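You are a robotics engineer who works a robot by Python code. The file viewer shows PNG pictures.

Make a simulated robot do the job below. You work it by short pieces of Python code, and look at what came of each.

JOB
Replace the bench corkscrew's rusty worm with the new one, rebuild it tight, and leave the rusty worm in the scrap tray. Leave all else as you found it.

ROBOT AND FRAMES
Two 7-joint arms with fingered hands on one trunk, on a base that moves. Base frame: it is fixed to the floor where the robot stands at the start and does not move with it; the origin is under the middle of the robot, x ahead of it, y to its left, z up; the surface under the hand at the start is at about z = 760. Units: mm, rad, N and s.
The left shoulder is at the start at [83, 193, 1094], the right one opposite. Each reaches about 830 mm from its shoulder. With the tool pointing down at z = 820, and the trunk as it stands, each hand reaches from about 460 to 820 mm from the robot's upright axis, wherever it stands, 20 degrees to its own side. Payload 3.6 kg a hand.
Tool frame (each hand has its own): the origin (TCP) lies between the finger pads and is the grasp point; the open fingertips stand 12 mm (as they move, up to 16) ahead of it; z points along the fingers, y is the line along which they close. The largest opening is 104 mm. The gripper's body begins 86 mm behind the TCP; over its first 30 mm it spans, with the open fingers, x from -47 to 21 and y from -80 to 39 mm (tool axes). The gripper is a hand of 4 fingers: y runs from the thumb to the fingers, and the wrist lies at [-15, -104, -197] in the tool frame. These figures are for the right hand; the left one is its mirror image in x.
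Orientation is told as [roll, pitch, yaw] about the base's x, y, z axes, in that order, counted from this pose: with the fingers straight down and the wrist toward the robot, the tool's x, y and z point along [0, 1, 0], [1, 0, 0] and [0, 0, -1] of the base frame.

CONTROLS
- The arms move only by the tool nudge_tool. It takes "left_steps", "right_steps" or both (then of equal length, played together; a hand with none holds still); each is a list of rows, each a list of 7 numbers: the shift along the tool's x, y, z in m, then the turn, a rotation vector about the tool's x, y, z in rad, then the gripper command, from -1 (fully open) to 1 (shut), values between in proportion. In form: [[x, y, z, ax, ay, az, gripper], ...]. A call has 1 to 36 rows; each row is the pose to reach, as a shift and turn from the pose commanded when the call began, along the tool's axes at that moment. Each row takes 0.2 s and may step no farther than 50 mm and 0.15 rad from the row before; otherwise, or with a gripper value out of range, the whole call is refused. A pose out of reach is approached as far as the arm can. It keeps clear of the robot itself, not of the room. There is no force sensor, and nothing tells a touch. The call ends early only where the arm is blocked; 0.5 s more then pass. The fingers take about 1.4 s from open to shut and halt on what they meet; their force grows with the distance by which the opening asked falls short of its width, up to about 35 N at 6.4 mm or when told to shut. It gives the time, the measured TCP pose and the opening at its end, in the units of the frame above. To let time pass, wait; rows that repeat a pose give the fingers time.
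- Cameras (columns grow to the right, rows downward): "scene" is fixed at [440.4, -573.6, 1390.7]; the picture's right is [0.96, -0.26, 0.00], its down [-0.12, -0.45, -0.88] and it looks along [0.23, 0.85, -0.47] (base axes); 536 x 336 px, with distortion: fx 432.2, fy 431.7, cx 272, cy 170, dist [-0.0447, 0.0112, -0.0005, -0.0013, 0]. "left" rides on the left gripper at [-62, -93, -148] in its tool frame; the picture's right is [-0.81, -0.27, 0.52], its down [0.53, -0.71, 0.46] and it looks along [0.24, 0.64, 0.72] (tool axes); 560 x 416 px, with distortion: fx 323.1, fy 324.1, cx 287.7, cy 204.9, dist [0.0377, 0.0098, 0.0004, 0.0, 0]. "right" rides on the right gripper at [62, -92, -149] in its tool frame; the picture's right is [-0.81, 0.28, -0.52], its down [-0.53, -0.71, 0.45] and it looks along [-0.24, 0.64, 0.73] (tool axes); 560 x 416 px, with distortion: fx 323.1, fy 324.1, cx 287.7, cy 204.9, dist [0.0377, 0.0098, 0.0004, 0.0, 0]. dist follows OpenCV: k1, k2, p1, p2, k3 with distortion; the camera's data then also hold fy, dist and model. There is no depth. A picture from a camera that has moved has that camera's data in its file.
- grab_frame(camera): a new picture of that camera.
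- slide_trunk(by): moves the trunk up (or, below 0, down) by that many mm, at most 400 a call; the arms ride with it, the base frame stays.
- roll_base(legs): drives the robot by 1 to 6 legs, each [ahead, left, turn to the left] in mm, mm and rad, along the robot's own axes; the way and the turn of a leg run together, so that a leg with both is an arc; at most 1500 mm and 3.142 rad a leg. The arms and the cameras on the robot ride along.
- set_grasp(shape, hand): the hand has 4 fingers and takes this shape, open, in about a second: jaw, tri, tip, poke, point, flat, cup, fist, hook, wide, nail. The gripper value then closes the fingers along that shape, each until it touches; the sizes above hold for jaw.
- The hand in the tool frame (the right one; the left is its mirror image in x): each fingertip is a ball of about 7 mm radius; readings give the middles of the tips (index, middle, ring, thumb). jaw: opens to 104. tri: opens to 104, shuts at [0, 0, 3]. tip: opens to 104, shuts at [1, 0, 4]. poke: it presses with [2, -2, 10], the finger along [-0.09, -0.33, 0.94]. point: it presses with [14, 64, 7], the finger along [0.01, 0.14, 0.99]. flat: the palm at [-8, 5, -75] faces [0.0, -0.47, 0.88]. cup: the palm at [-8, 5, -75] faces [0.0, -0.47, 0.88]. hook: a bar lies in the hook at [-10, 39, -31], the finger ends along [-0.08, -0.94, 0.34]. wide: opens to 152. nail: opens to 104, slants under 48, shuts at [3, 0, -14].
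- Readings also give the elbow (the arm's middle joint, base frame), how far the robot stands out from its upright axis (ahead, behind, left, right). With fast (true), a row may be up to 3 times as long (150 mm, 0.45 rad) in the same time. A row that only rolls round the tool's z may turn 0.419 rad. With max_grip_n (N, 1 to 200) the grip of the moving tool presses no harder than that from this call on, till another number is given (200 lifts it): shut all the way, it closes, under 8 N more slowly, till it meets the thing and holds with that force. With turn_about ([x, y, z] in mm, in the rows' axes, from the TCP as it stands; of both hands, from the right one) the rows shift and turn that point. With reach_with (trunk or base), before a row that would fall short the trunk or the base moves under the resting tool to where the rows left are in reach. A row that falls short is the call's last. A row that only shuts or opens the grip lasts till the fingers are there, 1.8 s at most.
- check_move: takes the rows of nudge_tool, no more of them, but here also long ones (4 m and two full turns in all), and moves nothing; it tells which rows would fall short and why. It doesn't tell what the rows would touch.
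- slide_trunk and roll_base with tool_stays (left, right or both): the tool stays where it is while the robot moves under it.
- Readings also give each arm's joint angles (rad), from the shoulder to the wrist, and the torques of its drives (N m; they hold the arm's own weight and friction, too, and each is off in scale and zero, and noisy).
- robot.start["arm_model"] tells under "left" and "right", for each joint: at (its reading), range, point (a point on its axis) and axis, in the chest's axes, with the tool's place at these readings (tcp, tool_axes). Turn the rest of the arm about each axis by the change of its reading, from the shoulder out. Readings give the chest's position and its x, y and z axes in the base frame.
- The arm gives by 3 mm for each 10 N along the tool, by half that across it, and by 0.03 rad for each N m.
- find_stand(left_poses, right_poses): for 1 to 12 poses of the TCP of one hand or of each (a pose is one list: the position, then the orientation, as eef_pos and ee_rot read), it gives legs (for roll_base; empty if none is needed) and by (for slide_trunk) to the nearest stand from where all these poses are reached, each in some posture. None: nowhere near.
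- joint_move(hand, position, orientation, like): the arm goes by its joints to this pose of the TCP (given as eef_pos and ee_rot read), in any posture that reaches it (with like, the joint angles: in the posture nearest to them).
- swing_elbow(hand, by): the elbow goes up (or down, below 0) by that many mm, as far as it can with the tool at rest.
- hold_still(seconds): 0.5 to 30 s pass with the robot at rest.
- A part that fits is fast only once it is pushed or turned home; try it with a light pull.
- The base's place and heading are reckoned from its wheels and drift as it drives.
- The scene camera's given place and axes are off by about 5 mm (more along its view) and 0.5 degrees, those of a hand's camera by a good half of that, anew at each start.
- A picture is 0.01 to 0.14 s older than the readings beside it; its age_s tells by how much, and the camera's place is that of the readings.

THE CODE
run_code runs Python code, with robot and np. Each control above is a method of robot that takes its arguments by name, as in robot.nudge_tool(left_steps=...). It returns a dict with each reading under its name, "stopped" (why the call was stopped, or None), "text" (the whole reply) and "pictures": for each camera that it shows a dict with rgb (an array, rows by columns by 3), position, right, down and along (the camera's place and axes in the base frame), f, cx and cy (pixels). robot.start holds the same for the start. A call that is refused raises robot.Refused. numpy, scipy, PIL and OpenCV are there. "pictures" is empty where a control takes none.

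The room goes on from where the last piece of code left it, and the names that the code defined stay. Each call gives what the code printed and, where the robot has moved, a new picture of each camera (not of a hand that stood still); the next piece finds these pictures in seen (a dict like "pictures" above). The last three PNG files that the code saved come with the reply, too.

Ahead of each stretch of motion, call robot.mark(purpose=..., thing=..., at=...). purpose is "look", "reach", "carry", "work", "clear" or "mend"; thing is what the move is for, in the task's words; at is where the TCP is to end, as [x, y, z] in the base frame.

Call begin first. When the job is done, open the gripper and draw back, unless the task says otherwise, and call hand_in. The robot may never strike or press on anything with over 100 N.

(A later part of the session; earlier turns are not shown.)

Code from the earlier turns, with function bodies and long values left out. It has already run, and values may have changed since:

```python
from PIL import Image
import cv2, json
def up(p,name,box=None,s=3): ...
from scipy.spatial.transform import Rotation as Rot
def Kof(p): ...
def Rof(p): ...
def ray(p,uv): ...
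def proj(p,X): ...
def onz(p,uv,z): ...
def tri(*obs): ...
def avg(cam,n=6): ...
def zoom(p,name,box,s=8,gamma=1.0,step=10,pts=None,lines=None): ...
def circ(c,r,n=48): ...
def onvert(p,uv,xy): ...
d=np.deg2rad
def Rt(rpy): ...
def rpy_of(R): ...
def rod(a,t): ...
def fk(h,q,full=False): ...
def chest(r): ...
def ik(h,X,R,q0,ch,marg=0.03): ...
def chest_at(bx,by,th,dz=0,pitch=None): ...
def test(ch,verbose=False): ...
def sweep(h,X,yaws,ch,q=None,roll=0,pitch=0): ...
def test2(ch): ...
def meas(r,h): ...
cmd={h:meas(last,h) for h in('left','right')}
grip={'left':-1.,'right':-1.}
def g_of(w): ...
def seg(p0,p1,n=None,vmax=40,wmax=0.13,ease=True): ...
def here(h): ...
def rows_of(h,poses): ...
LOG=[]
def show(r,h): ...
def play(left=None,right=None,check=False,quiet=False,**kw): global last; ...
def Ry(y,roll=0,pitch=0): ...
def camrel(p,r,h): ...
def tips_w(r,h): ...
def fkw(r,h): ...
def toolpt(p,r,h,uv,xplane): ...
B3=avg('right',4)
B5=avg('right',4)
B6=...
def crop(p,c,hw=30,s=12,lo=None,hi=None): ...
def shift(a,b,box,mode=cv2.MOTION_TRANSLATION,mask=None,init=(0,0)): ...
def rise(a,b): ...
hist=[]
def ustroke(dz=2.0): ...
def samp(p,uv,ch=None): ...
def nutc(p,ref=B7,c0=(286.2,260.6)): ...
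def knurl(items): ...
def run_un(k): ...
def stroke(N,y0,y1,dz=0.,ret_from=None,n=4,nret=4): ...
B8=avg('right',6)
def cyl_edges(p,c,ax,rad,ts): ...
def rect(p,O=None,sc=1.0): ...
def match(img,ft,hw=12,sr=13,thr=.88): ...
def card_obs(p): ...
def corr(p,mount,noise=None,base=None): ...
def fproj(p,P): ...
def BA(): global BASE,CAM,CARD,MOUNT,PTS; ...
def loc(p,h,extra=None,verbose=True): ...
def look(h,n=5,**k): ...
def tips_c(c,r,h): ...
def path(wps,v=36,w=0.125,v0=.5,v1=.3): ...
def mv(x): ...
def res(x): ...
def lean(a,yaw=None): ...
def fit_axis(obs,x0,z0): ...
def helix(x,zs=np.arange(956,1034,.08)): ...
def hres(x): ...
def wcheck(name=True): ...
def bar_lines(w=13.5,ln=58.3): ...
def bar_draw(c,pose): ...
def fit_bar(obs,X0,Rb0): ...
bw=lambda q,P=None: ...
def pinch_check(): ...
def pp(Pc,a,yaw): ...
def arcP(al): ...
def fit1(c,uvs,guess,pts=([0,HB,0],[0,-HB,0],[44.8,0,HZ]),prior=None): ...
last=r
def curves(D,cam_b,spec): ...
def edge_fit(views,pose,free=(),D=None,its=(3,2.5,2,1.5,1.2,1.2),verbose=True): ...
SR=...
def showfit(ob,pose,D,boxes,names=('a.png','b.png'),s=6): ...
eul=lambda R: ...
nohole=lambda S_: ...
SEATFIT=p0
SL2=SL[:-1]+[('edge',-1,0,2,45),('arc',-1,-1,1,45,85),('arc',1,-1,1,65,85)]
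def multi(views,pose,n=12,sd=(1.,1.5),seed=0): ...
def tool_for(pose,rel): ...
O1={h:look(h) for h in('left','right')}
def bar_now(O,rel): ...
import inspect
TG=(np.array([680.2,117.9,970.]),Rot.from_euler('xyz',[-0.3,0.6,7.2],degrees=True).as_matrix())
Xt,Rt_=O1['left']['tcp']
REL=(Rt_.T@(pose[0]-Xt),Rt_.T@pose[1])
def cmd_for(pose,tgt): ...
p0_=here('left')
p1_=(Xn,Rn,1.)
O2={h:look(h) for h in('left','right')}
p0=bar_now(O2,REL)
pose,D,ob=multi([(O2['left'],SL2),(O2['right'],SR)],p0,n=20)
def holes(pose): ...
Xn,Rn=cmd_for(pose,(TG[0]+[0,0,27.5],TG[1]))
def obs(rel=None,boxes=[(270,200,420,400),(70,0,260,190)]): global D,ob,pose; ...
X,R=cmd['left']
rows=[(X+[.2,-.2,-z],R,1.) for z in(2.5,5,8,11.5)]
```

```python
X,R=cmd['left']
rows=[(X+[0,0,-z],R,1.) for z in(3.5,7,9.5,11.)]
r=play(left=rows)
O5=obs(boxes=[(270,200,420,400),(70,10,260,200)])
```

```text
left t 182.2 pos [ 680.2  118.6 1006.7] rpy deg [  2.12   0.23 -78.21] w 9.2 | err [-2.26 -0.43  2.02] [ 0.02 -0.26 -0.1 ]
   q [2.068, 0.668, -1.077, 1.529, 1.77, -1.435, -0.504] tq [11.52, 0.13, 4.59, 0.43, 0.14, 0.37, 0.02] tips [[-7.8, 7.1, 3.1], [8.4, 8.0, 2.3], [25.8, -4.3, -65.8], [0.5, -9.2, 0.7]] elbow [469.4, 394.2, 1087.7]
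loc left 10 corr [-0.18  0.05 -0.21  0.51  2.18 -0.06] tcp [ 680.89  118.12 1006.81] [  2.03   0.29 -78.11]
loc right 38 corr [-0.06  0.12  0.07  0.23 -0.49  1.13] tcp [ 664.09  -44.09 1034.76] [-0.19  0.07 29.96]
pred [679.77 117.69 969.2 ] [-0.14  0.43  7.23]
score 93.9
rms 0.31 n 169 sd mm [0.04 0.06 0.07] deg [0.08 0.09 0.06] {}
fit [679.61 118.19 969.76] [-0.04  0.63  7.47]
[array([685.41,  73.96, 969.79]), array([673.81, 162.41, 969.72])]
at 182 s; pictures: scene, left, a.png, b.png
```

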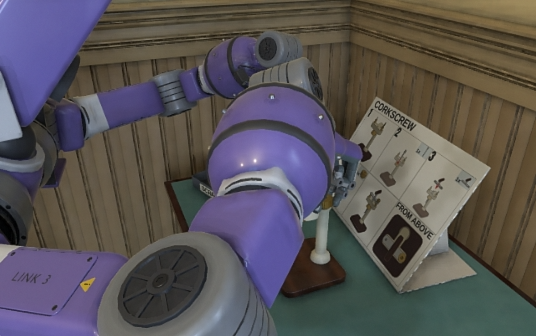

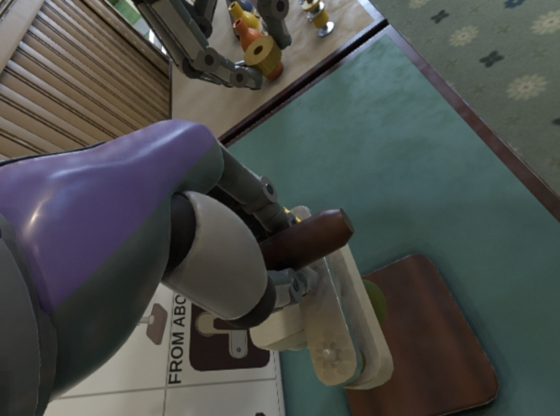

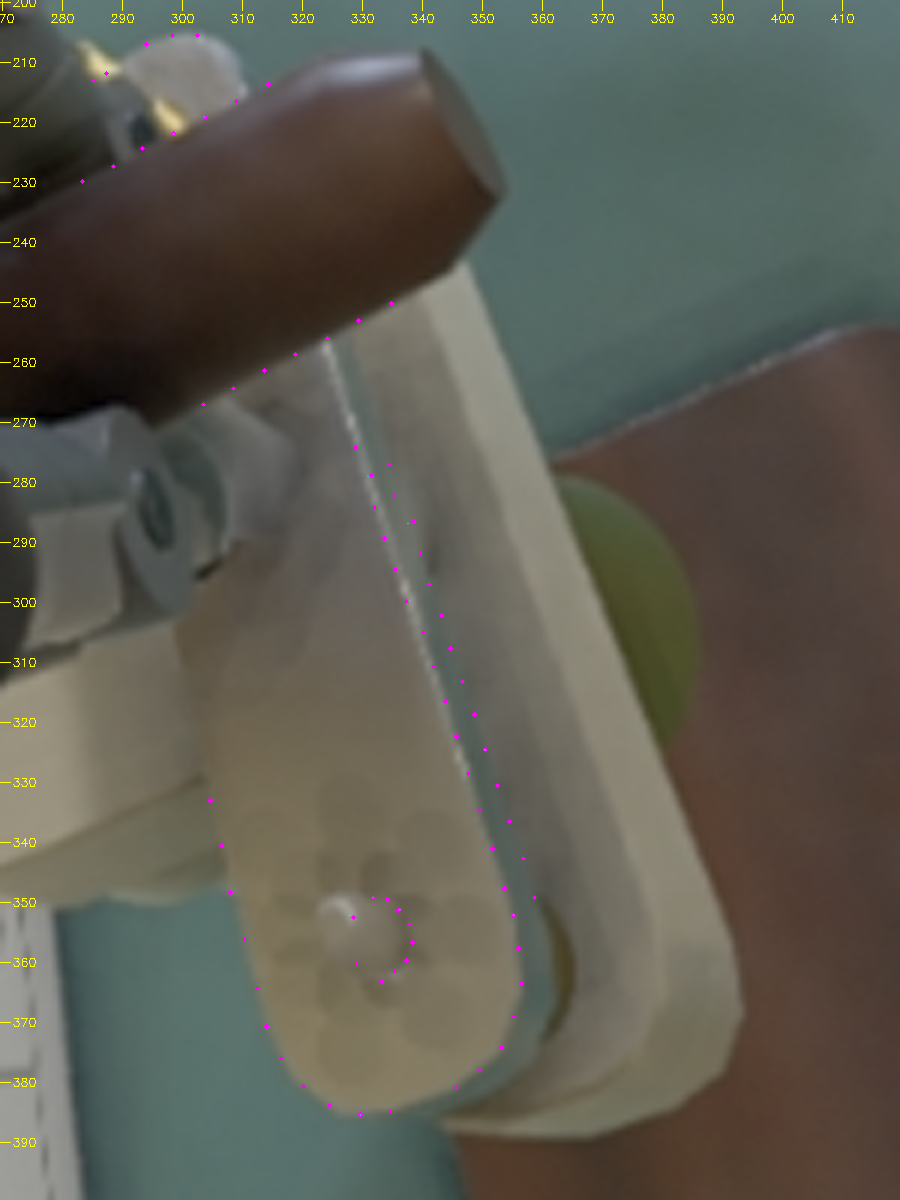

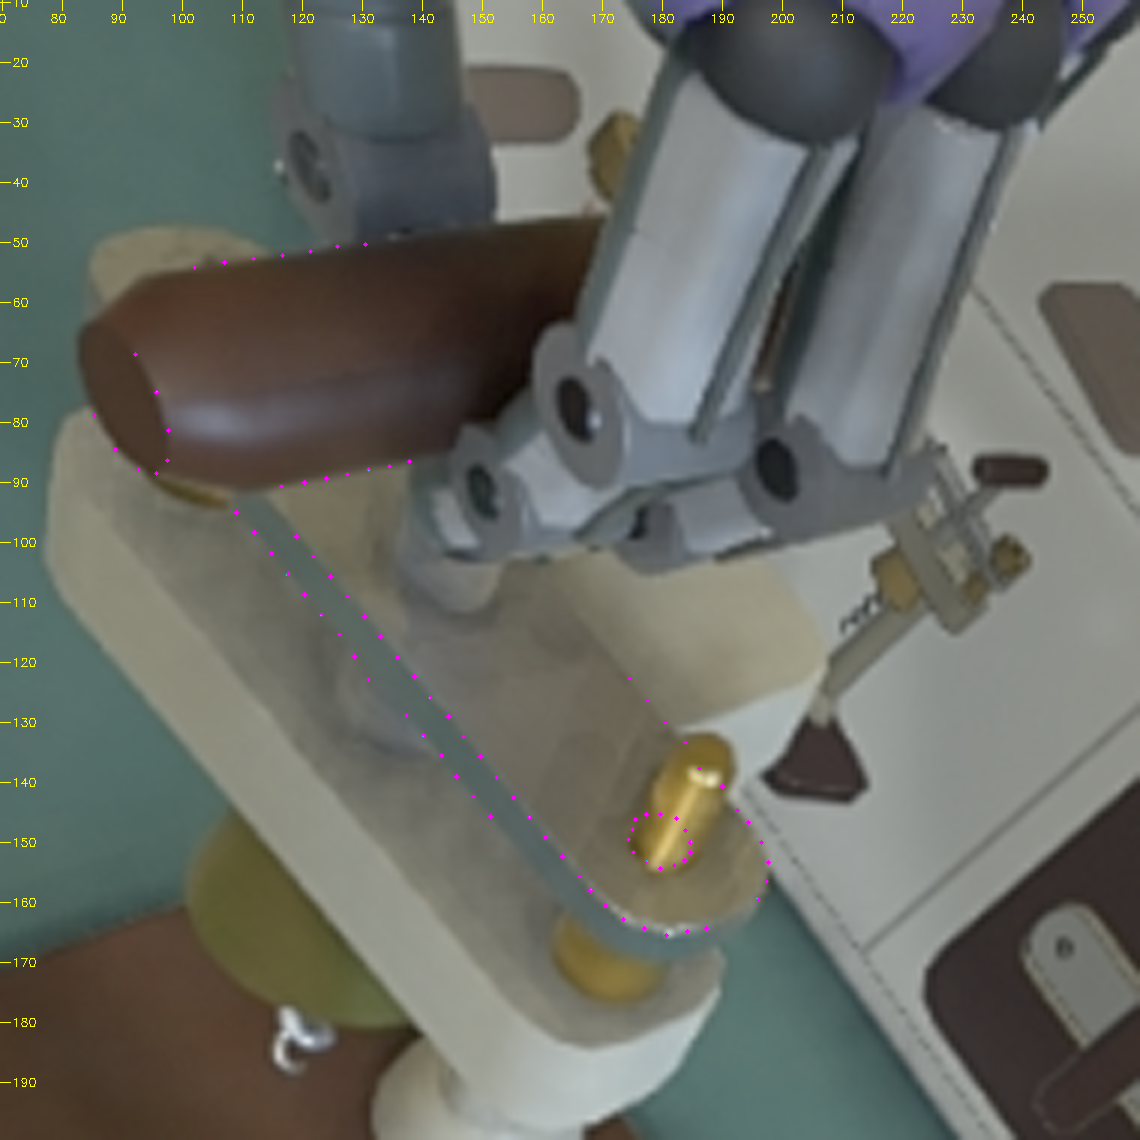

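```python
def info(b):
    if 'position' in b: return (b['position'].round(0),b['along'].round(2),b.get('tcp',[None])[0])
    return {k:info(b[k]) for k in b}
for nm in ['B3','B5','B6','B8']: print(nm,info(globals()[nm]))
print(len(hist))
for i,r in enumerate(LOG[:34]):
    print(i,round(r['time'],1),'L',np.round(r['left_eef_pos']),np.round(np.rad2deg(r['left_ee_rot'])),'R',np.round(r['right_eef_pos'],1),np.round(np.rad2deg(r['right_ee_rot']),1),r['right_width'],np.round(r['right_joint torques'],2))
print(last["right joints allow a turn about the tool's z of"])
```

```text
B3 (array([ 632.,  170., 1138.]), array([ 0.46, -0.52, -0.72]), None)
B5 (array([ 579.,   99., 1140.]), array([ 0.69, -0.04, -0.72]), None)
B6 (array([ 574.,   96., 1140.]), array([ 0.69,  0.01, -0.72]), None)
B8 (array([ 570.,   92., 1171.]), array([ 0.69,  0.04, -0.72]), None)
16
0 4.4 L [ 633.  337. 1120.] [ 0. -0.  0.] R [ 686.    69.5 1050.4] [ -0.4   0.  -20.1] 45.0 [17.29  1.95  7.15 -4.16 -0.71 -0.04  0.1 ]
1 5.9 L [ 633.  336. 1120.] [ 0. -0.  0.] R [691.3  74.8 990.6] [ -0.1   0.  -28.1] 34.9 [17.53  0.89  6.94 -3.71 -0.6   0.15  0.01]
2 6.6 L [ 633.  337. 1120.] [ 0. -0.  0.] R [685.7  70.6 989.9] [ -0.1  -0.1 -28.1] 35.6 [16.63  1.18  6.94 -3.73 -0.56  0.22  0.05]
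3 9.1 L [ 634.  334. 1120.] [ 0. -0. -0.] R [684.9  67.6 988.9] [ -0.2  -0.3 -10.3] 12.7 [16.64 -2.59  8.26 -3.13 -0.22 -1.78  0.28]
4 10.4 L [ 634.  334. 1120.] [ 0. -0.  0.] R [687.3  68.4 990.3] [-0.2 -0.3 17.8] 17.1 [15.92 -4.46  9.42 -0.68  0.65 -2.06  0.39]
5 17.7 L [ 634.  334. 1119.] [ 0. -0.  0.] R [684.6  72.  992.6] [-0.2 -0.1 22. ] 22.0 [16.83 -0.78  9.21 -3.07 -0.12 -1.02  0.13]
6 21.2 L [ 634.  334. 1119.] [ 0. -0.  0.] R [684.3  72.8 991.7] [ -0.1  -0.1 -32.9] 20.8 [17.01  0.41  6.88 -3.66 -0.37  0.2   0.03]
7 22.1 L [ 634.  334. 1119.] [ 0. -0.  0.] R [685.2  71.9 991.7] [-0.1 -0.5 -5. ] 21.6 [16.51 -0.47  8.38 -3.4  -0.62 -0.96  0.13]
8 23.0 L [ 634.  334. 1119.] [ 0. -0.  0.] R [685.4  71.9 991.6] [-0.1 -0.1 22.1] 21.6 [16.03 -1.65  8.7  -2.38  0.09 -1.22  0.17]
9 27.3 L [ 634.  334. 1118.] [ 0. -0.  0.] R [685.4  72.  991.4] [-0.2 -0.2 22.4] 20.4 [16.83 -0.47  8.93 -2.3   0.08 -0.66  0.04]
10 31.4 L [ 634.  334. 1119.] [ 0. -0.  0.] R [684.4  72.2 992.1] [-0.3 -0.1 24.3] 23.3 [17.49 -0.69  9.64 -2.56 -0.12 -1.05  0.11]
11 35.7 L [ 634.  334. 1119.] [ 0. -0.  0.] R [682.9  70.7 991.7] [-0.3  0.  24.2] 18.3 [19.   -0.96 10.49 -3.1  -0.37 -1.56  0.26]
12 40.0 L [ 634.  334. 1119.] [ 0. -0.  0.] R [686.3  72.1 991.7] [-0.2 -0.1 24.4] 20.4 [17.15 -0.89  9.48 -3.05  0.05 -1.05  0.09]
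13 44.1 L [ 634.  334. 1119.] [ 0. -0.  0.] R [685.6  71.7 991.4] [ 0.  -0.1 24.4] 18.8 [16.66 -1.15  9.06 -2.06  0.32 -0.87  0.09]
14 48.5 L [ 634.  334. 1119.] [ 0. -0.  0.] R [682.6  73.  991.7] [ 0.1 -0.2 24.1] 19.6 [16.99 -1.73  9.51 -2.37  0.2  -1.26  0.18]
15 53.1 L [ 634.  334. 1119.] [ 0. -0.  0.] R [682.3  72.6 991.9] [ 0.  -0.3 24.2] 21.7 [16.67 -1.69  9.25 -2.6   0.13 -1.4   0.16]
16 57.8 L [ 634.  334. 1119.] [ 0. -0.  0.] R [685.8  71.7 993.1] [ 0.  -0.3 24.3] 22.3 [17.92 -1.15  9.8  -3.61 -0.44 -1.45  0.2 ]
17 62.3 L [ 634.  334. 1119.] [ 0. -0.  0.] R [684.9  71.  992.9] [-0.3 -0.2 24.2] 19.8 [16.63 -2.11  9.47 -2.03  0.58 -1.2   0.15]
18 66.8 L [ 634.  334. 1118.] [ 0. -0.  0.] R [685.   72.7 991.9] [-0.1 -0.2 24.1] 20.7 [17.17 -2.19  9.75 -1.84  0.45 -1.36  0.23]
19 71.3 L [ 634.  334. 1119.] [ 0. -0.  0.] R [684.4  72.1 993. ] [-0.3 -0.2 24.4] 19.6 [17.28 -1.72 10.07 -2.6   0.11 -1.5   0.16]
20 75.8 L [ 634.  334. 1119.] [ 0. -0.  0.] R [684.7  71.7 992.6] [ 0.  -0.1 24.4] 21.2 [18.14 -1.48 10.42 -2.9  -0.39 -1.67  0.17]
21 79.9 L [ 634.  334. 1119.] [ 0. -0.  0.] R [684.7  72.1 993.1] [-0.4 -0.2 24.1] 19.5 [17.37 -1.19  9.43 -2.59  0.1  -1.12  0.13]
22 84.4 L [ 634.  334. 1119.] [ 0. -0.  0.] R [684.4  71.8 993.1] [-0.3 -0.2 24.3] 21.3 [17.24 -1.72  9.84 -2.58  0.12 -1.45  0.18]
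23 88.9 L [ 634.  334. 1119.] [ 0. -0.  0.] R [684.1  74.1 995.1] [-0.4 -0.1 24.5] 22.0 [16.91 -1.71  9.4  -2.55  0.1  -1.39  0.17]
24 93.4 L [ 634.  334. 1119.] [ 0. -0.  0.] R [684.4  71.4 995.6] [-0.3 -0.3 24.5] 21.0 [16.37 -1.23  8.93 -2.22  0.29 -0.91  0.11]
25 94.7 L [ 634.  334. 1119.] [ 0. -0.  0.] R [ 681.6   72.3 1022.6] [-0.1 -0.1 24.2] 20.2 [17.04 -0.28  8.06 -4.27 -0.43 -0.29  0.08]
26 98.9 L [ 682.  115. 1067.] [ -0.   0. -83.] R [ 665.2  -45.9 1034.4] [-0.2  0.1 30. ] 20.5 [15.16 -0.9   7.91 -3.79 -0.32 -0.6   0.06]
27 100.2 L [ 680.  117. 1024.] [ -0.   0. -83.] R [ 665.2  -45.9 1034.4] [-0.2  0.1 30. ] 21.4 [15.48 -1.43  7.7  -4.   -0.36 -0.52  0.08]
28 101.5 L [ 679.  117. 1020.] [ -0.   0. -83.] R [ 665.3  -45.8 1034.3] [-0.2  0.1 30. ] 21.8 [15.64 -1.21  7.95 -3.94 -0.32 -0.51  0.06]
29 103.2 L [ 680.  117. 1055.] [ -0.   0. -83.] R [ 665.3  -45.9 1034.4] [-0.2  0.1 30. ] 21.2 [15.31 -1.33  7.82 -3.93 -0.34 -0.55  0.07]
30 106.9 L [724. 320. 810.] [ -0.   0. -83.] R [ 665.3  -45.8 1034.6] [-0.2  0.1 30. ] 22.0 [15.43 -1.42  7.95 -3.9  -0.32 -0.56  0.05]
31 110.4 L [667. 268. 985.] [  0.  -0. -10.] R [ 665.3  -45.8 1034.6] [-0.2  0.1 30. ] 22.0 [15.5  -1.2   8.01 -4.02 -0.32 -0.57  0.06]
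32 112.6 L [680. 118. 971.] [ 0. -0.  7.] R [ 665.3  -45.9 1034.6] [-0.2  0.1 30. ] 22.0 [15.55 -1.03  7.84 -4.   -0.35 -0.53  0.05]
33 114.3 L [679. 115. 965.] [ 0. -0.  7.] R [ 665.4  -45.8 1034.5] [-0.2  0.1 30. ] 22.0 [15.66 -1.32  7.84 -4.02 -0.33 -0.53  0.06]
Traceback (most recent call last):
  File "code90", line 8, in <module>
    print(last["right joints allow a turn about the tool's z of"])
          ~~~~^^^^^^^^^^^^^^^^^^^^^^^^^^^^^^^^^^^^^^^^^^^^^^^^^^^
KeyError: "right joints allow a turn about the tool's z of"
at 182 s; pictures: none, as the robot has not moved
```

```python
print(last['text'])
print([ (k,v) for k,v in last.items() if 'allow' in k], [ (k,v) for k,v in LOG[24].items() if 'allow' in k])
def tile(ps,box,s=5,g=.7,cols=3,name='a.png',labels=None):
    T=[]
    for i,p in enumerate(ps):
        im=p['rgb'][box[1]:box[3],box[0]:box[2]].astype(np.float32)/255
        im=(np.clip(cv2.resize(im,None,fx=s,fy=s,interpolation=cv2.INTER_CUBIC),0,1)**g*255).astype(np.uint8).copy()
        if labels: cv2.putText(im,str(labels[i]),(5,20),0,.7,(255,255,0),2)
        T.append(im)
    while len(T)%cols: T.append(T[0]*0)
    Image.fromarray(np.vstack([np.hstack(T[i:i+cols]) for i in range(0,len(T),cols)])).save(name)
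tile([B3,B5,B6,hist[-1],B8,O5['right']],(235,215,325,315),5,labels=['B3','B5','B6','free','B8','now'])
zoom(O5['left'],'b.png',(200,0,320,110),9,.7)
print(O5['right']['tcp'][0])
```

```text
time: 182.2
left_eef_pos: [680.2, 118.6, 1006.7]
left_ee_rot: [0.037, 0.004, -1.365]
left_width: 9.2
left_shape: tri
left_fingertips: [[-7.8, 7.1, 3.1], [8.4, 8.0, 2.3], [25.8, -4.3, -65.8], [0.5, -9.2, 0.7]]
left_joint angles: [2.068, 0.668, -1.077, 1.529, 1.77, -1.435, -0.504]
left_joint torques: [11.52, 0.13, 4.59, 0.43, 0.14, 0.37, 0.02]
left_elbow: [469.4, 394.2, 1087.7]
right_eef_pos: [665.0, -45.9, 1034.7]
right_ee_rot: [-0.004, 0.001, 0.524]
right_width: 22.3
right_shape: tri
right_fingertips: [[9.1, 18.5, 4.5], [-9.3, 15.2, 3.3], [-25.0, -4.7, -65.6], [0.4, -18.1, 2.4]]
right_joint angles: [2.431, 0.745, -1.475, 1.866, -1.67, 1.262, -2.484]
right_joint torques: [15.25, -1.26, 7.79, -3.81, -0.36, -0.56, 0.04]
right_elbow: [446.6, -355.0, 1162.3]
left joints allow a turn about the tool's z of: [1.222, -3.84]
trunk travel left (down, up): [-325.0, 211.0]
robot x, y, heading: [120.3, 27.0, -0.002]
stands out: [604.0, 280.0, 443.0, 448.0]
chest position: [189.6, 28.6, 1102.7]
chest axes: [[0.8377, -0.0009, -0.5461], [0.0011, 1.0, 0.0], [0.5461, -0.0006, 0.8377]]
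[("left joints allow a turn about the tool's z of", [1.222, -3.84])] [("right joints allow a turn about the tool's z of", [1.92, -0.524])]
[ 664.09  -44.09 1034.76]
at 182 s; pictures: a.png, b.png
```

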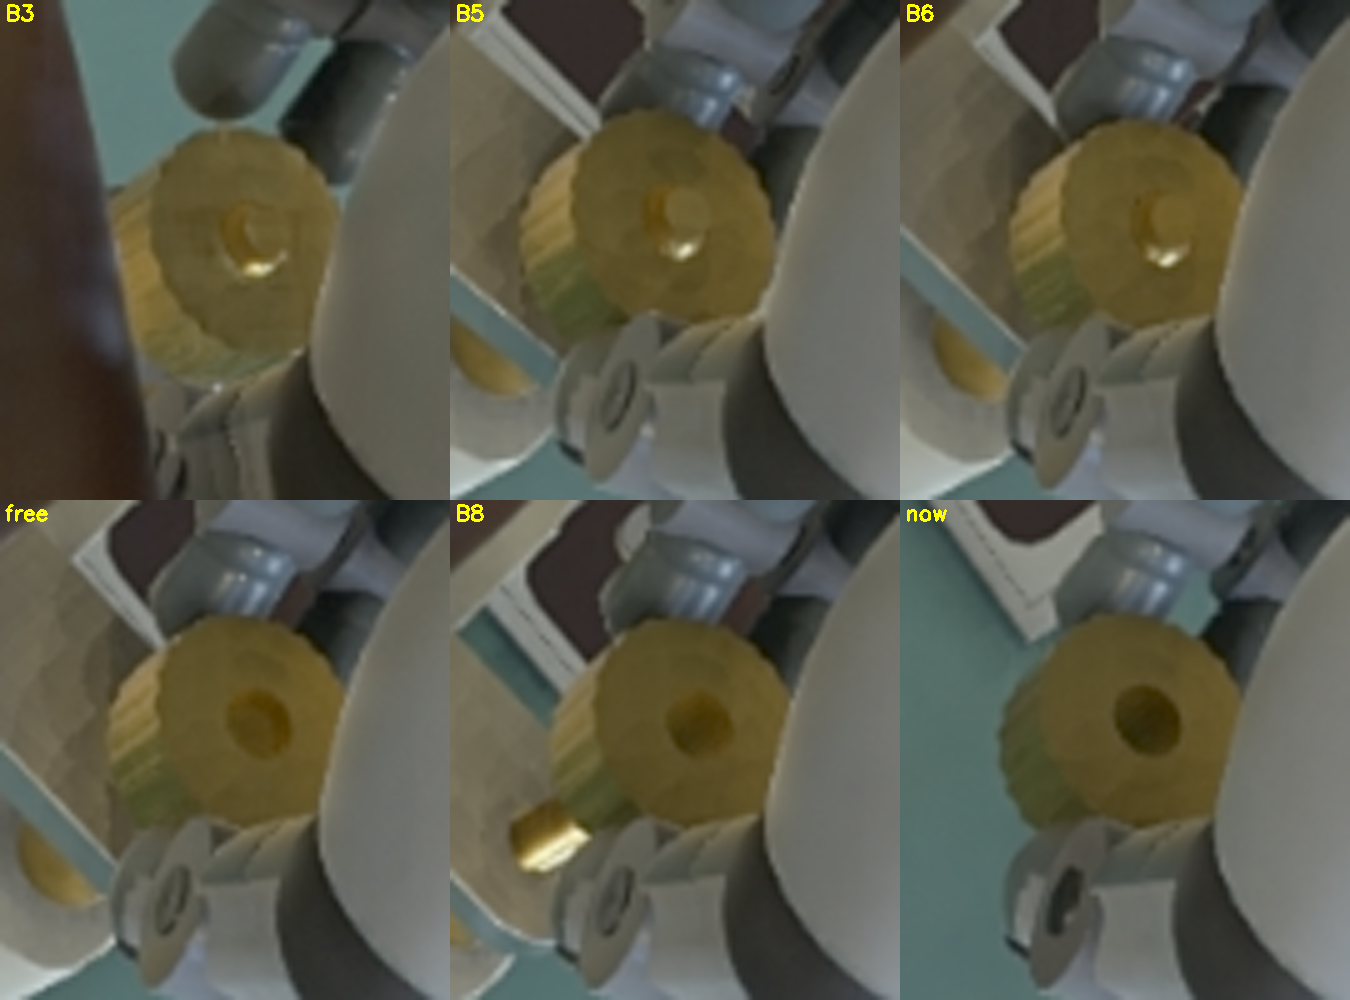

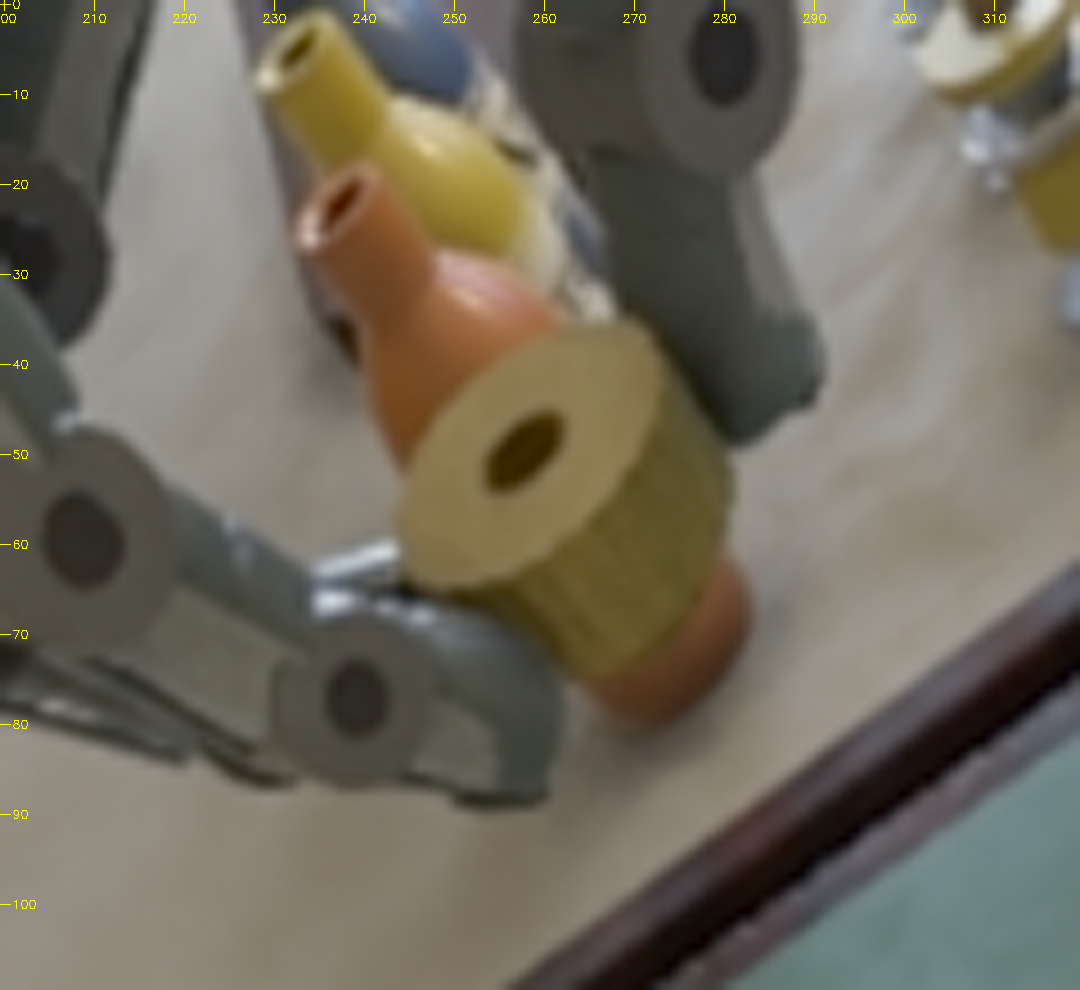

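```python
ND=dict(R=12.8,rh=3.7,H=15.5)
def nut_curves(Dn,cb,spec):
    a0=np.arctan2(cb[1],cb[0]); Pm=[];Tm=[]
    for s in spec:
        if s[0] in('top','hole','bot'):
            r_=Dn['rh'] if s[0]=='hole' else Dn['R']; z=-Dn['H'] if s[0]=='bot' else 0
            t=a0+d(np.arange(s[1],s[2]+.1,20 if s[0]=='hole' else 6))
            Pm.append(np.c_[r_*np.cos(t),r_*np.sin(t),z+0*t]); Tm.append(np.c_[-np.sin(t),np.cos(t),0*t])
        elif s[0]=='side':
            t=a0+s[1]*np.arccos(Dn['R']/np.hypot(cb[0],cb[1])); z=-np.arange(s[2],s[3]+.1,1.5)
            Pm.append(np.c_[Dn['R']*np.cos(t)+0*z,Dn['R']*np.sin(t)+0*z,z]); Tm.append(np.tile([0,0,1.],(len(z),1)))
    return np.vstack(Pm),np.vstack(Tm)
src=inspect.getsource(edge_fit).replace('def edge_fit','def nut_fit').replace('curves(','nut_curves(').replace('DIM if','ND if')
exec(src)
def nshow(ob,pose,Dn,boxes,names=('a.png','b.png'),s=10):
    for (c,spec,cb,q,nn,ok),bx,nm in zip(ob,boxes,names):
        zoom(c,nm,bx,s,.7,pts=q[ok],lines=[[u,u+.01] for u in fproj(c,nut_curves(Dn,cb,spec)[0]@pose[1].T+pose[0])]+[fproj(c,circ([0,0,0],Dn['R'])@pose[1].T+pose[0])[:3]])
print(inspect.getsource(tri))
Xn0=tri([(O5['left'],(257.6,51.2)),(O5['right'],(284.3,258.6))]) ; print(Xn0)
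```

```text
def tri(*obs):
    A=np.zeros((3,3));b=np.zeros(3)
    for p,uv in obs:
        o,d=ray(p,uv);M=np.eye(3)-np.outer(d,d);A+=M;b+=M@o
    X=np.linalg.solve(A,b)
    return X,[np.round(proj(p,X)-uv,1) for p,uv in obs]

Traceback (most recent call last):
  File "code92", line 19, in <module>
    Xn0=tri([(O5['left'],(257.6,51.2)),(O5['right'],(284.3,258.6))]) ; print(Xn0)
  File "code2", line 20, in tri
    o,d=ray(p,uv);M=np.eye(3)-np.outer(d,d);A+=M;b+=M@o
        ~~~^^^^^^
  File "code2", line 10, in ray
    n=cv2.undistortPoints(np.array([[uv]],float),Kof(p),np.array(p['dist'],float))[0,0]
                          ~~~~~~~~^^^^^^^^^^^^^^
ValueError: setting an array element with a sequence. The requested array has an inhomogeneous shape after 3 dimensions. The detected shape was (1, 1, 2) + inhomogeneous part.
at 182 s; pictures: none, as the robot has not moved
```

```python
Xn0,e=tri((O5['left'],(257.6,49.7)),(O5['right'],(284.4,258.8))) ; print(Xn0,e)
npose=(Xn0,np.eye(3))
def nut_angles(c,pose,name,box,s=10):
    cb=pose[1].T@(c['position']-pose[0]); a0=np.arctan2(cb[1],cb[0])
    L=[fproj(c,circ([0,0,z],r_)@pose[1].T+pose[0]) for z,r_ in((0,ND['R']),(0,ND['rh']),(-ND['H'],ND['R']))]
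    t=a0+d(np.array([0,30,60,90])); P=fproj(c,np.c_[ND['R']*np.cos(t),ND['R']*np.sin(t),0*t]@pose[1].T+pose[0])
    zoom(c,name,box,s,.7,pts=P,lines=L)
nut_angles(O5['left'],npose,'a.png',(230,20,300,90),12); nut_angles(O5['right'],npose,'b.png',(245,225,315,295),12)
```

```text
[ 663.84  -41.01 1038.09] [array([-0.3, -0. ]), array([-0.4,  0.2])]
at 182 s; pictures: a.png, b.png
```

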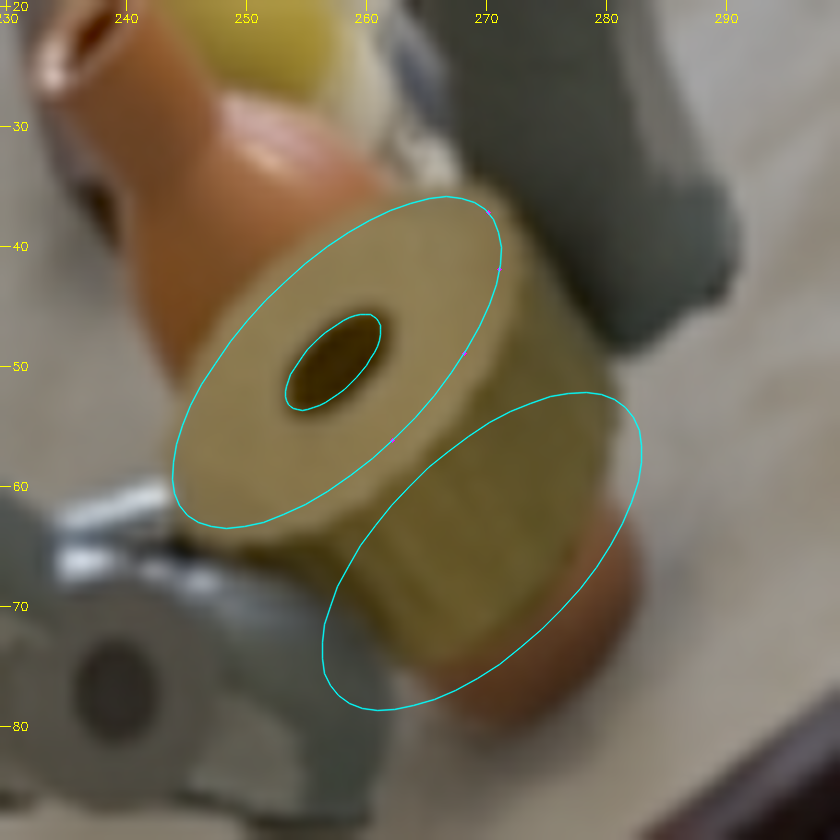

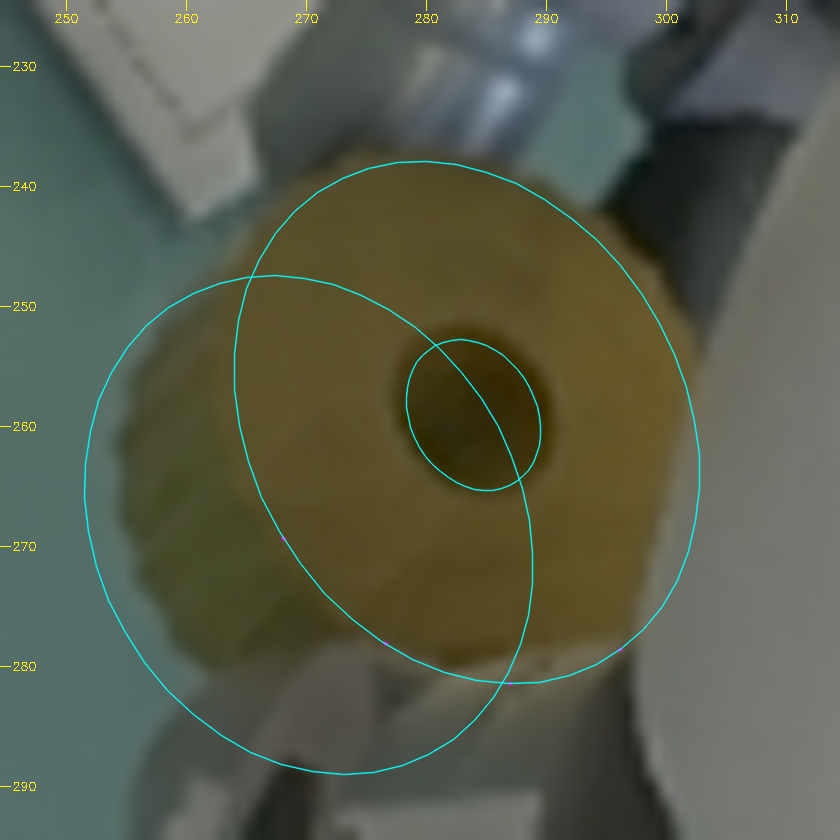

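```python
ND=dict(R=13.3,rh=4.1,H=13.)
NL=[('top',-180,174),('hole',-180,160),('bot',-45,70),('side',1,2,11)]
NR=[('top',-185,15),('hole',-180,160),('bot',-75,0),('side',-1,2,11)]
npose,ND2,nob=nut_fit([(O5['left'],NL),(O5['right'],NR)],(Xn0,np.eye(3)),free=('R','rh','H'),D=ND,its=(2.5,2,1.5,1.2,1.2))
print(npose[0],npose[1][:,2],np.rad2deg(np.arccos(npose[1][2,2])))
nshow(nob,npose,ND2,[(230,20,300,90),(245,225,315,295)],s=12)
Xt,Rt_=O5['right']['tcp']; print('in tool',Rt_.T@(npose[0]-Xt),Rt_.T@npose[1][:,2])
# same fit for the nut while still on the stud (single camera, dims fixed)
for nm,b in (('free',hist[-1]),('h-2',hist[-2]),('h-4',hist[-4]),('B6',B6),('B8',B8)):
    c=loc(b,'right',verbose=False); Xt,Rt_=c['tcp']
    X0=tri((c,(285.5,259)),(O5['left'],(257.6,49.7)))[0] if False else onz(c,(285.5,259.5),Xt[2]+3)
    pz,_,o_=nut_fit([(c,NR[:1]+NR[2:])],(X0,np.eye(3)),D=ND2,verbose=False)
    print(nm,Xt,pz[0],pz[1][:,2],'in tool',Rt_.T@(pz[0]-Xt))
```

```text
rms 0.27 n 185 sd mm [0.04 0.05 0.04] deg [ 0.48  0.87 10.09] {'R': np.float64(13.43), 'rh': np.float64(4.2), 'H': np.float64(12.04)}
[ 663.92  -40.82 1038.01] [-0.04  0.08  1.  ] 5.378290871637643
in tool [ 2.91  1.47 -3.26] [ 0.09  0.   -1.  ]
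free [685.33  71.91 995.39] [687.58  74.12 997.72] [-0.    0.02  1.  ] in tool [ 1.06  2.98 -2.31]
h-2 [684.77  72.82 994.54] [686.94  74.45 998.56] [ 0. -0.  1.] in tool [ 0.57  2.68 -4.02]
h-4 [685.23  72.29 992.77] [687.97  73.78 995.3 ] [-0.01 -0.    1.  ] in tool [ 0.23  3.12 -2.51]
B6 [685.04  72.49 991.01] [687.58  73.86 992.85] [-0.01 -0.01  1.  ] in tool [ 0.32  2.88 -1.82]
B8 [ 682.77   72.71 1021.28] [ 683.13   75.47 1024.38] [-0.03  0.06  1.  ] in tool [ 2.36  1.47 -3.1 ]
at 182 s; pictures: a.png, b.png
```

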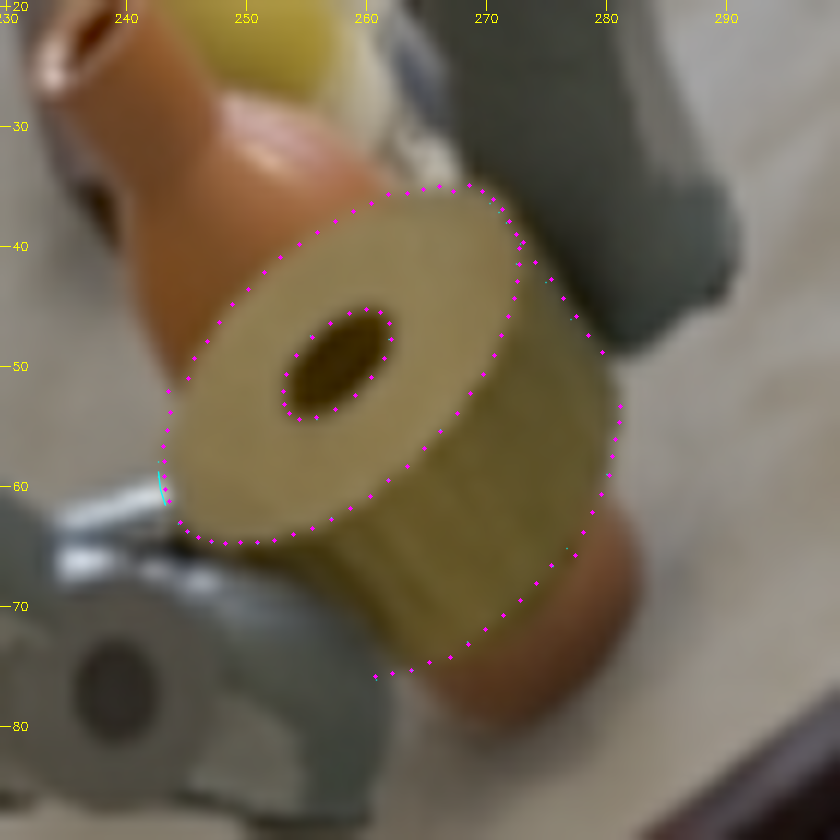

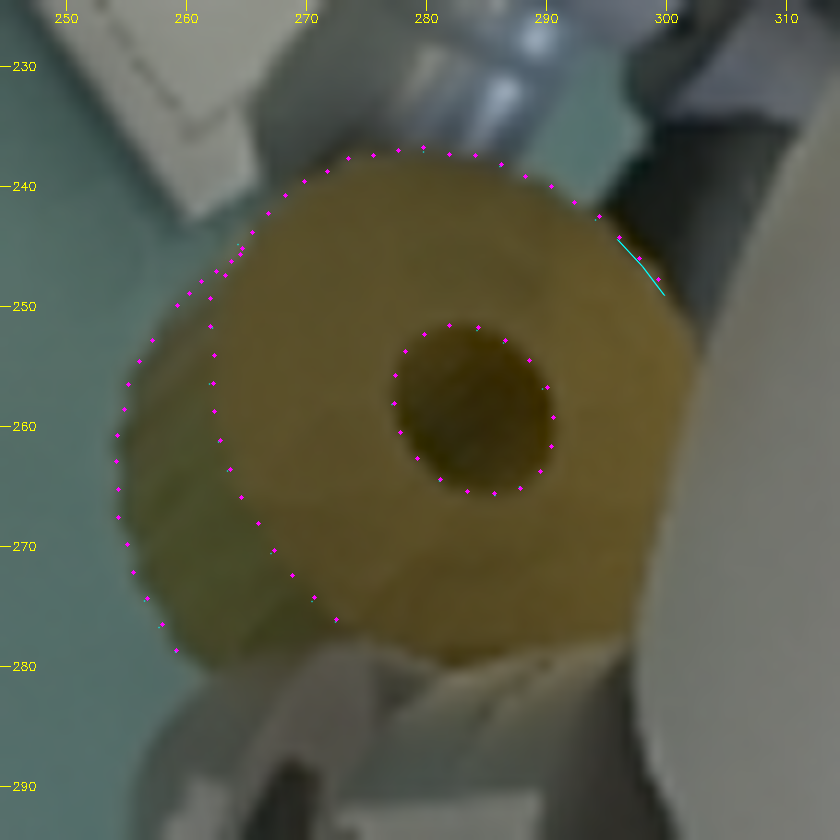

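```python
Xt,Rt_=O5['right']['tcp']; NREL=(Rt_.T@(npose[0]-Xt),Rt_.T@npose[1][:,2]); ND=ND2
X,R=cmd['left']; go=g_of(38)
Xo=X+[-1,-.3,2]
LP=np.array([690.,300.,1115.])
rows=[(Xo,R,go),(Xo,R,go)]+path([(Xo,R,go),(Xo+[0,0,22],R,go),(Xo+[0,3,48],R,go),(Xo+[3,60,85],R,go),(LP,R,go)],v=36,v0=.25)
for p in rows: print(p[0].round(1),round(p[2],2))
play(left=rows,check=True)
robot.mark(purpose='clear',thing='handle bar',at=[float(v) for v in LP])
r=play(left=rows)
O6={h:look(h) for h in('left','right')}
pose,D,ob=multi([(O6['right'],nohole(SR) if callable(nohole) else SR)],SEATFIT,n=4)
print(pose[0],eul(pose[1]))
zoom(O6['right'],'a.png',(70,10,260,200),6,.7,lines=bar_draw(O6['right'],SEATFIT))
print(fproj(O6['left'],np.array([[685.6,73.35,996.4]])))
```

```text
[ 681.5  118.7 1006.7] 0.26
[ 681.5  118.7 1006.7] 0.26
[ 681.5  118.7 1020.9] 0.26
[ 681.5  120.1 1045.7] 0.26
[ 682.2  137.9 1073.1] 0.26
[ 684.   169.8 1088.6] 0.26
[ 685.7  203.6 1099.4] 0.26
[ 687.2  237.  1108. ] 0.26
[ 688.5  264.8 1112.7] 0.26
[ 689.4  285.9 1114.6] 0.26
[ 690.  300. 1115.] 0.26
11 rows: every row is in reach
left fingertips at the last pose, as now bent (base frame): [[682.0, 292.0, 1111.0], [698.0, 294.0, 1113.0], [710.0, 308.0, 1181.0], [687.0, 309.0, 1114.0]]
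left t 184.9 pos [ 689.   300.1 1115.7] rpy deg [  1.95   0.11 -78.04] w 38.4 | err [-1.   0.1  0.7] [-0.12 -0.12  0.07]
   q [2.29, 0.777, -0.97, 1.045, 1.869, -1.852, -0.895] tq [12.96, -2.23, 3.56, 1.39, 0.59, 0.52, 0.11] tips [[-8.6, 27.4, 4.2], [9.2, 26.3, 3.8], [24.7, -7.2, -55.9], [-0.3, -26.7, 2.5]] elbow [442.2, 424.9, 1144.7]
loc left 0 corr [0. 0. 0. 0. 0. 0.] tcp [ 689.93  299.76 1115.52] [  1.99   0.14 -78.04]
loc right 43 corr [-0.04 -0.06  0.12  0.59 -0.36  1.2 ] tcp [ 664.35  -44.2  1034.56] [-0.16  0.08 29.96]
score 62.2
rms 0.15 n 79 sd mm [0.16 0.12 0.25] deg [0.18 0.05 0.11] {}
[680.78 117.64 969.2 ] [-0.57  0.39  6.67]
[[321.57 122.87]]
at 185 s; pictures: scene, left, a.png
```

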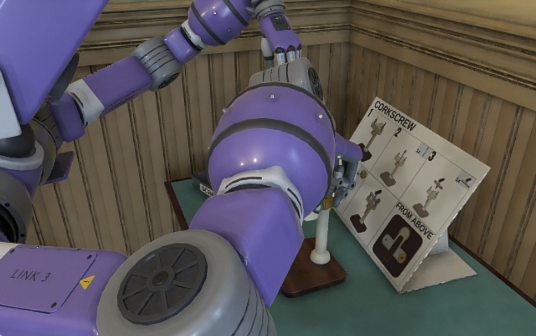

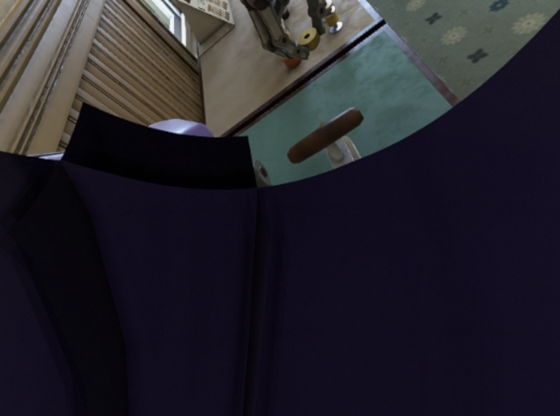

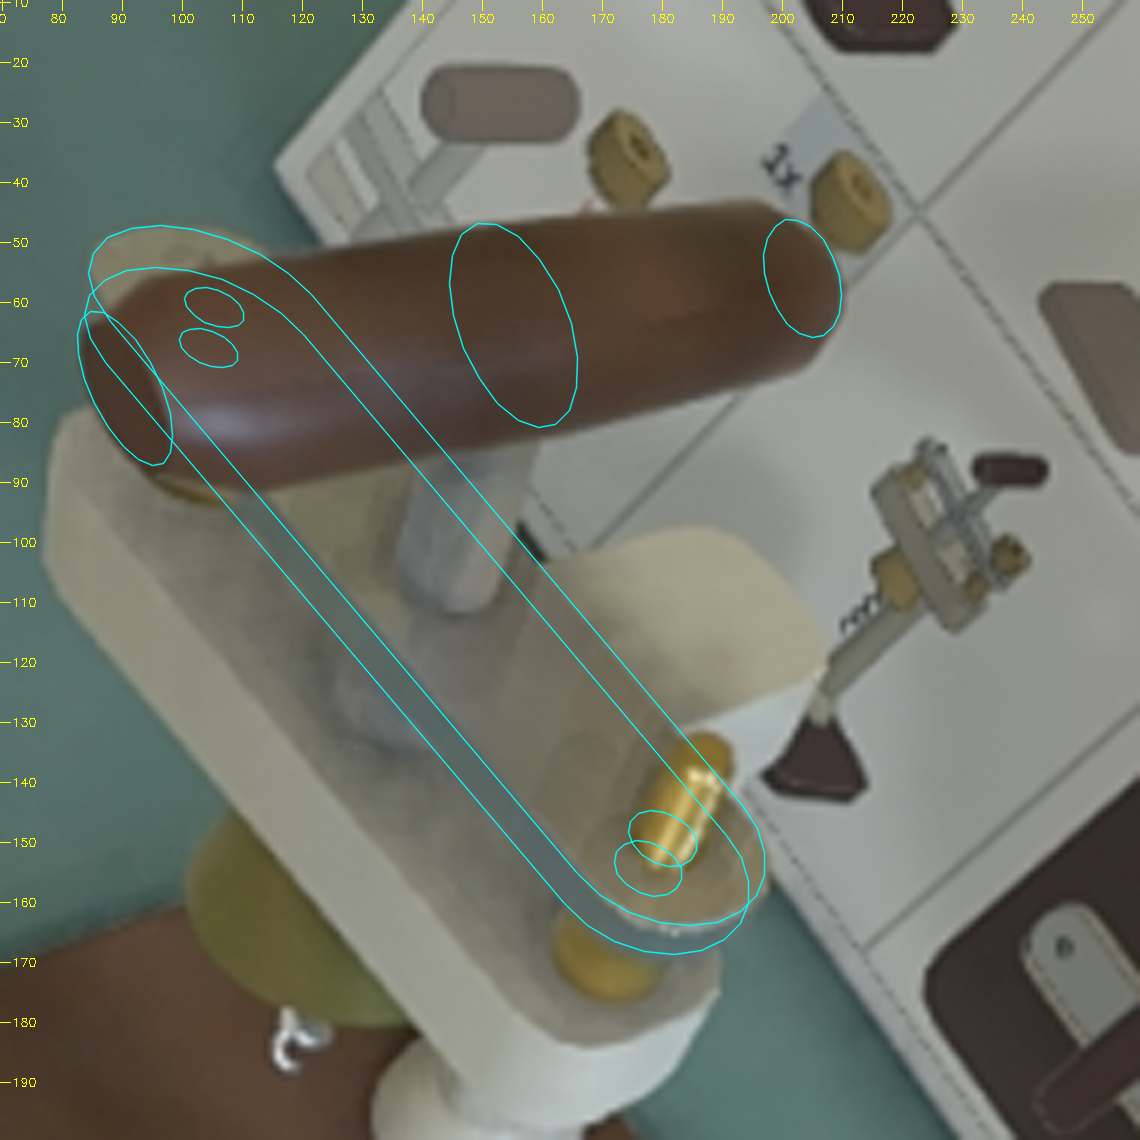

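```python
STUD=np.array([685.6,73.4,996.4])
def align(a,b):
    a=a/np.linalg.norm(a); v=np.cross(a,b); return Rot.from_rotvec(v/np.linalg.norm(v)*np.arcsin(np.linalg.norm(v))).as_matrix()
Rn=align(Ry(24)@NREL[1],np.array([0,0,1.]))@Ry(24)
Xn=STUD+[0,0,21.5]-Rn@NREL[0]+[.6,-.3,0]
print(Xn,np.rad2deg(rpy_of(Rn)))
p0=here('right')
rr=path([p0,(Xn+[-4,-22,12],Rn,1.),(Xn+[0,-2,4],Rn,1.),(Xn,Rn,1.)],v=26,v1=.15)
ll=seg(here('left'),(np.array([655.,305.,1112.]),Ry(-45),grip['left']),6)
for p in rr: print(p[0].round(1))
play(left=ll,right=rr,check=True)
robot.mark(purpose='carry',thing='nut',at=[float(v) for v in Xn-[0,0,21]])
r=play(left=ll,right=rr,max_grip_n=8)
def nobs(left=True,box=(215,200,335,330)):
    global npose,nob
    O={h:look(h) for h in(('left','right') if left else ('right',))}
    c=O['right']; Xt,Rt_=c['tcp']; ax=Rt_@NREL[1]
    p0=(Xt+Rt_@NREL[0],align(np.array([0,0,1.]),ax+1e-9))
    npose,_,nob=nut_fit([(c,NR)],p0,D=ND,its=(2,1.5,1.2,1.2))
    print('pred top',p0[0],'axis',ax,'bottom',p0[0]-16.4*ax); print('fit top',npose[0],'axis',npose[1][:,2])
    L=[fproj(c,circ(STUD,3.5)),fproj(c,circ(STUD-[0,0,19.6],3.5))]+[fproj(c,circ([0,0,z],r_)@p0[1].T+p0[0]) for z,r_ in((0,ND['R']),(0,ND['rh']),(-ND['H'],ND['R']))]
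    zoom(c,'a.png',box,8,.7,lines=L)
    if left:
        c=O['left']; u,v=fproj(c,STUD[None])[0].astype(int); bx=(max(0,u-50),max(0,v-55),min(560,u+50),v+45)
        L=[fproj(c,circ(STUD,3.5))]+[fproj(c,circ([0,0,z],r_)@p0[1].T+p0[0]) for z,r_ in((0,ND['R']),(-ND['H'],ND['R']))]
        zoom(c,'b.png',bx,9,.7,lines=L)
    return O
O7=nobs()
```

```text
[ 685.92   70.13 1014.38] [ 5.18 -0.14 23.99]
[ 667.8  -28.6 1034.7]
[ 672.    -5.  1033.4]
[ 676.5   19.8 1030.7]
[ 680.5   40.8 1027.6]
[ 683.8   56.6 1024.3]
[ 685.8   66.8 1019.6]
[ 685.9   70.1 1014.4]
7 rows: every row is in reach
left fingertips at the last pose, as now bent (base frame): [[666.0, 280.0, 1108.0], [678.0, 293.0, 1108.0], [666.0, 328.0, 1168.0], [635.0, 324.0, 1109.0]]
right fingertips at the last pose, as now bent (base frame): [[696.0, 86.0, 1010.0], [702.0, 69.0, 1008.0], [692.0, 40.0, 1076.0], [667.0, 63.0, 1011.0]]
left t 186.8 pos [ 654.4  303.7 1110.6] rpy deg [  0.06  -0.11 -44.92] w 38.4 | err [-0.6 -1.3 -1.4] [-0.04 -0.12  0.08]
   q [2.26, 1.049, -1.009, 1.545, 1.775, -1.6, -0.199] tq [10.05, -2.85, 4.56, 0.07, 0.34, 0.9, 0.11] tips [[-8.6, 27.4, 4.2], [9.2, 26.3, 3.8], [24.7, -7.2, -55.9], [-0.3, -26.7, 2.5]] elbow [383.6, 477.6, 1130.7]
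right t 186.8 pos [ 684.8   69.7 1013.1] rpy deg [ 4.98  0.   24.29] w 22.3 | err [-1.12 -0.43 -1.28] [-0.24  0.05  0.3 ]
   q [2.386, 0.426, -1.518, 1.686, -1.785, 1.218, -2.203] tq [17.08, 0.24, 8.2, -3.52, -0.5, -0.5, 0.12] tips [[9.1, 18.5, 4.5], [-9.0, 16.4, 4.0], [-25.0, -4.7, -65.6], [-1.5, -17.9, 2.4]] elbow [494.1, -267.7, 1163.5]
loc left 30 corr [ 0.94  0.15  0.34 -0.46 -0.24  0.59] tcp [ 655.7   304.33 1110.86] [  0.02  -0.06 -44.96]
loc right 34 corr [ 0.04 -0.55  0.12  0.63 -0.34 -0.09] tcp [ 684.24   69.8  1012.61] [ 4.9  -0.15 24.37]
rms 0.24 n 75 sd mm [0.35 0.04 0.52] deg [0.46 0.48 9.22] {}
pred top [ 684.49   72.78 1016.11] axis [-0.  0.  1.] bottom [684.53  72.71 999.71]
fit top [ 685.15   72.27 1016.17] axis [ 0.02 -0.04  1.  ]
at 187 s; pictures: scene, right, left, a.png, b.png
```

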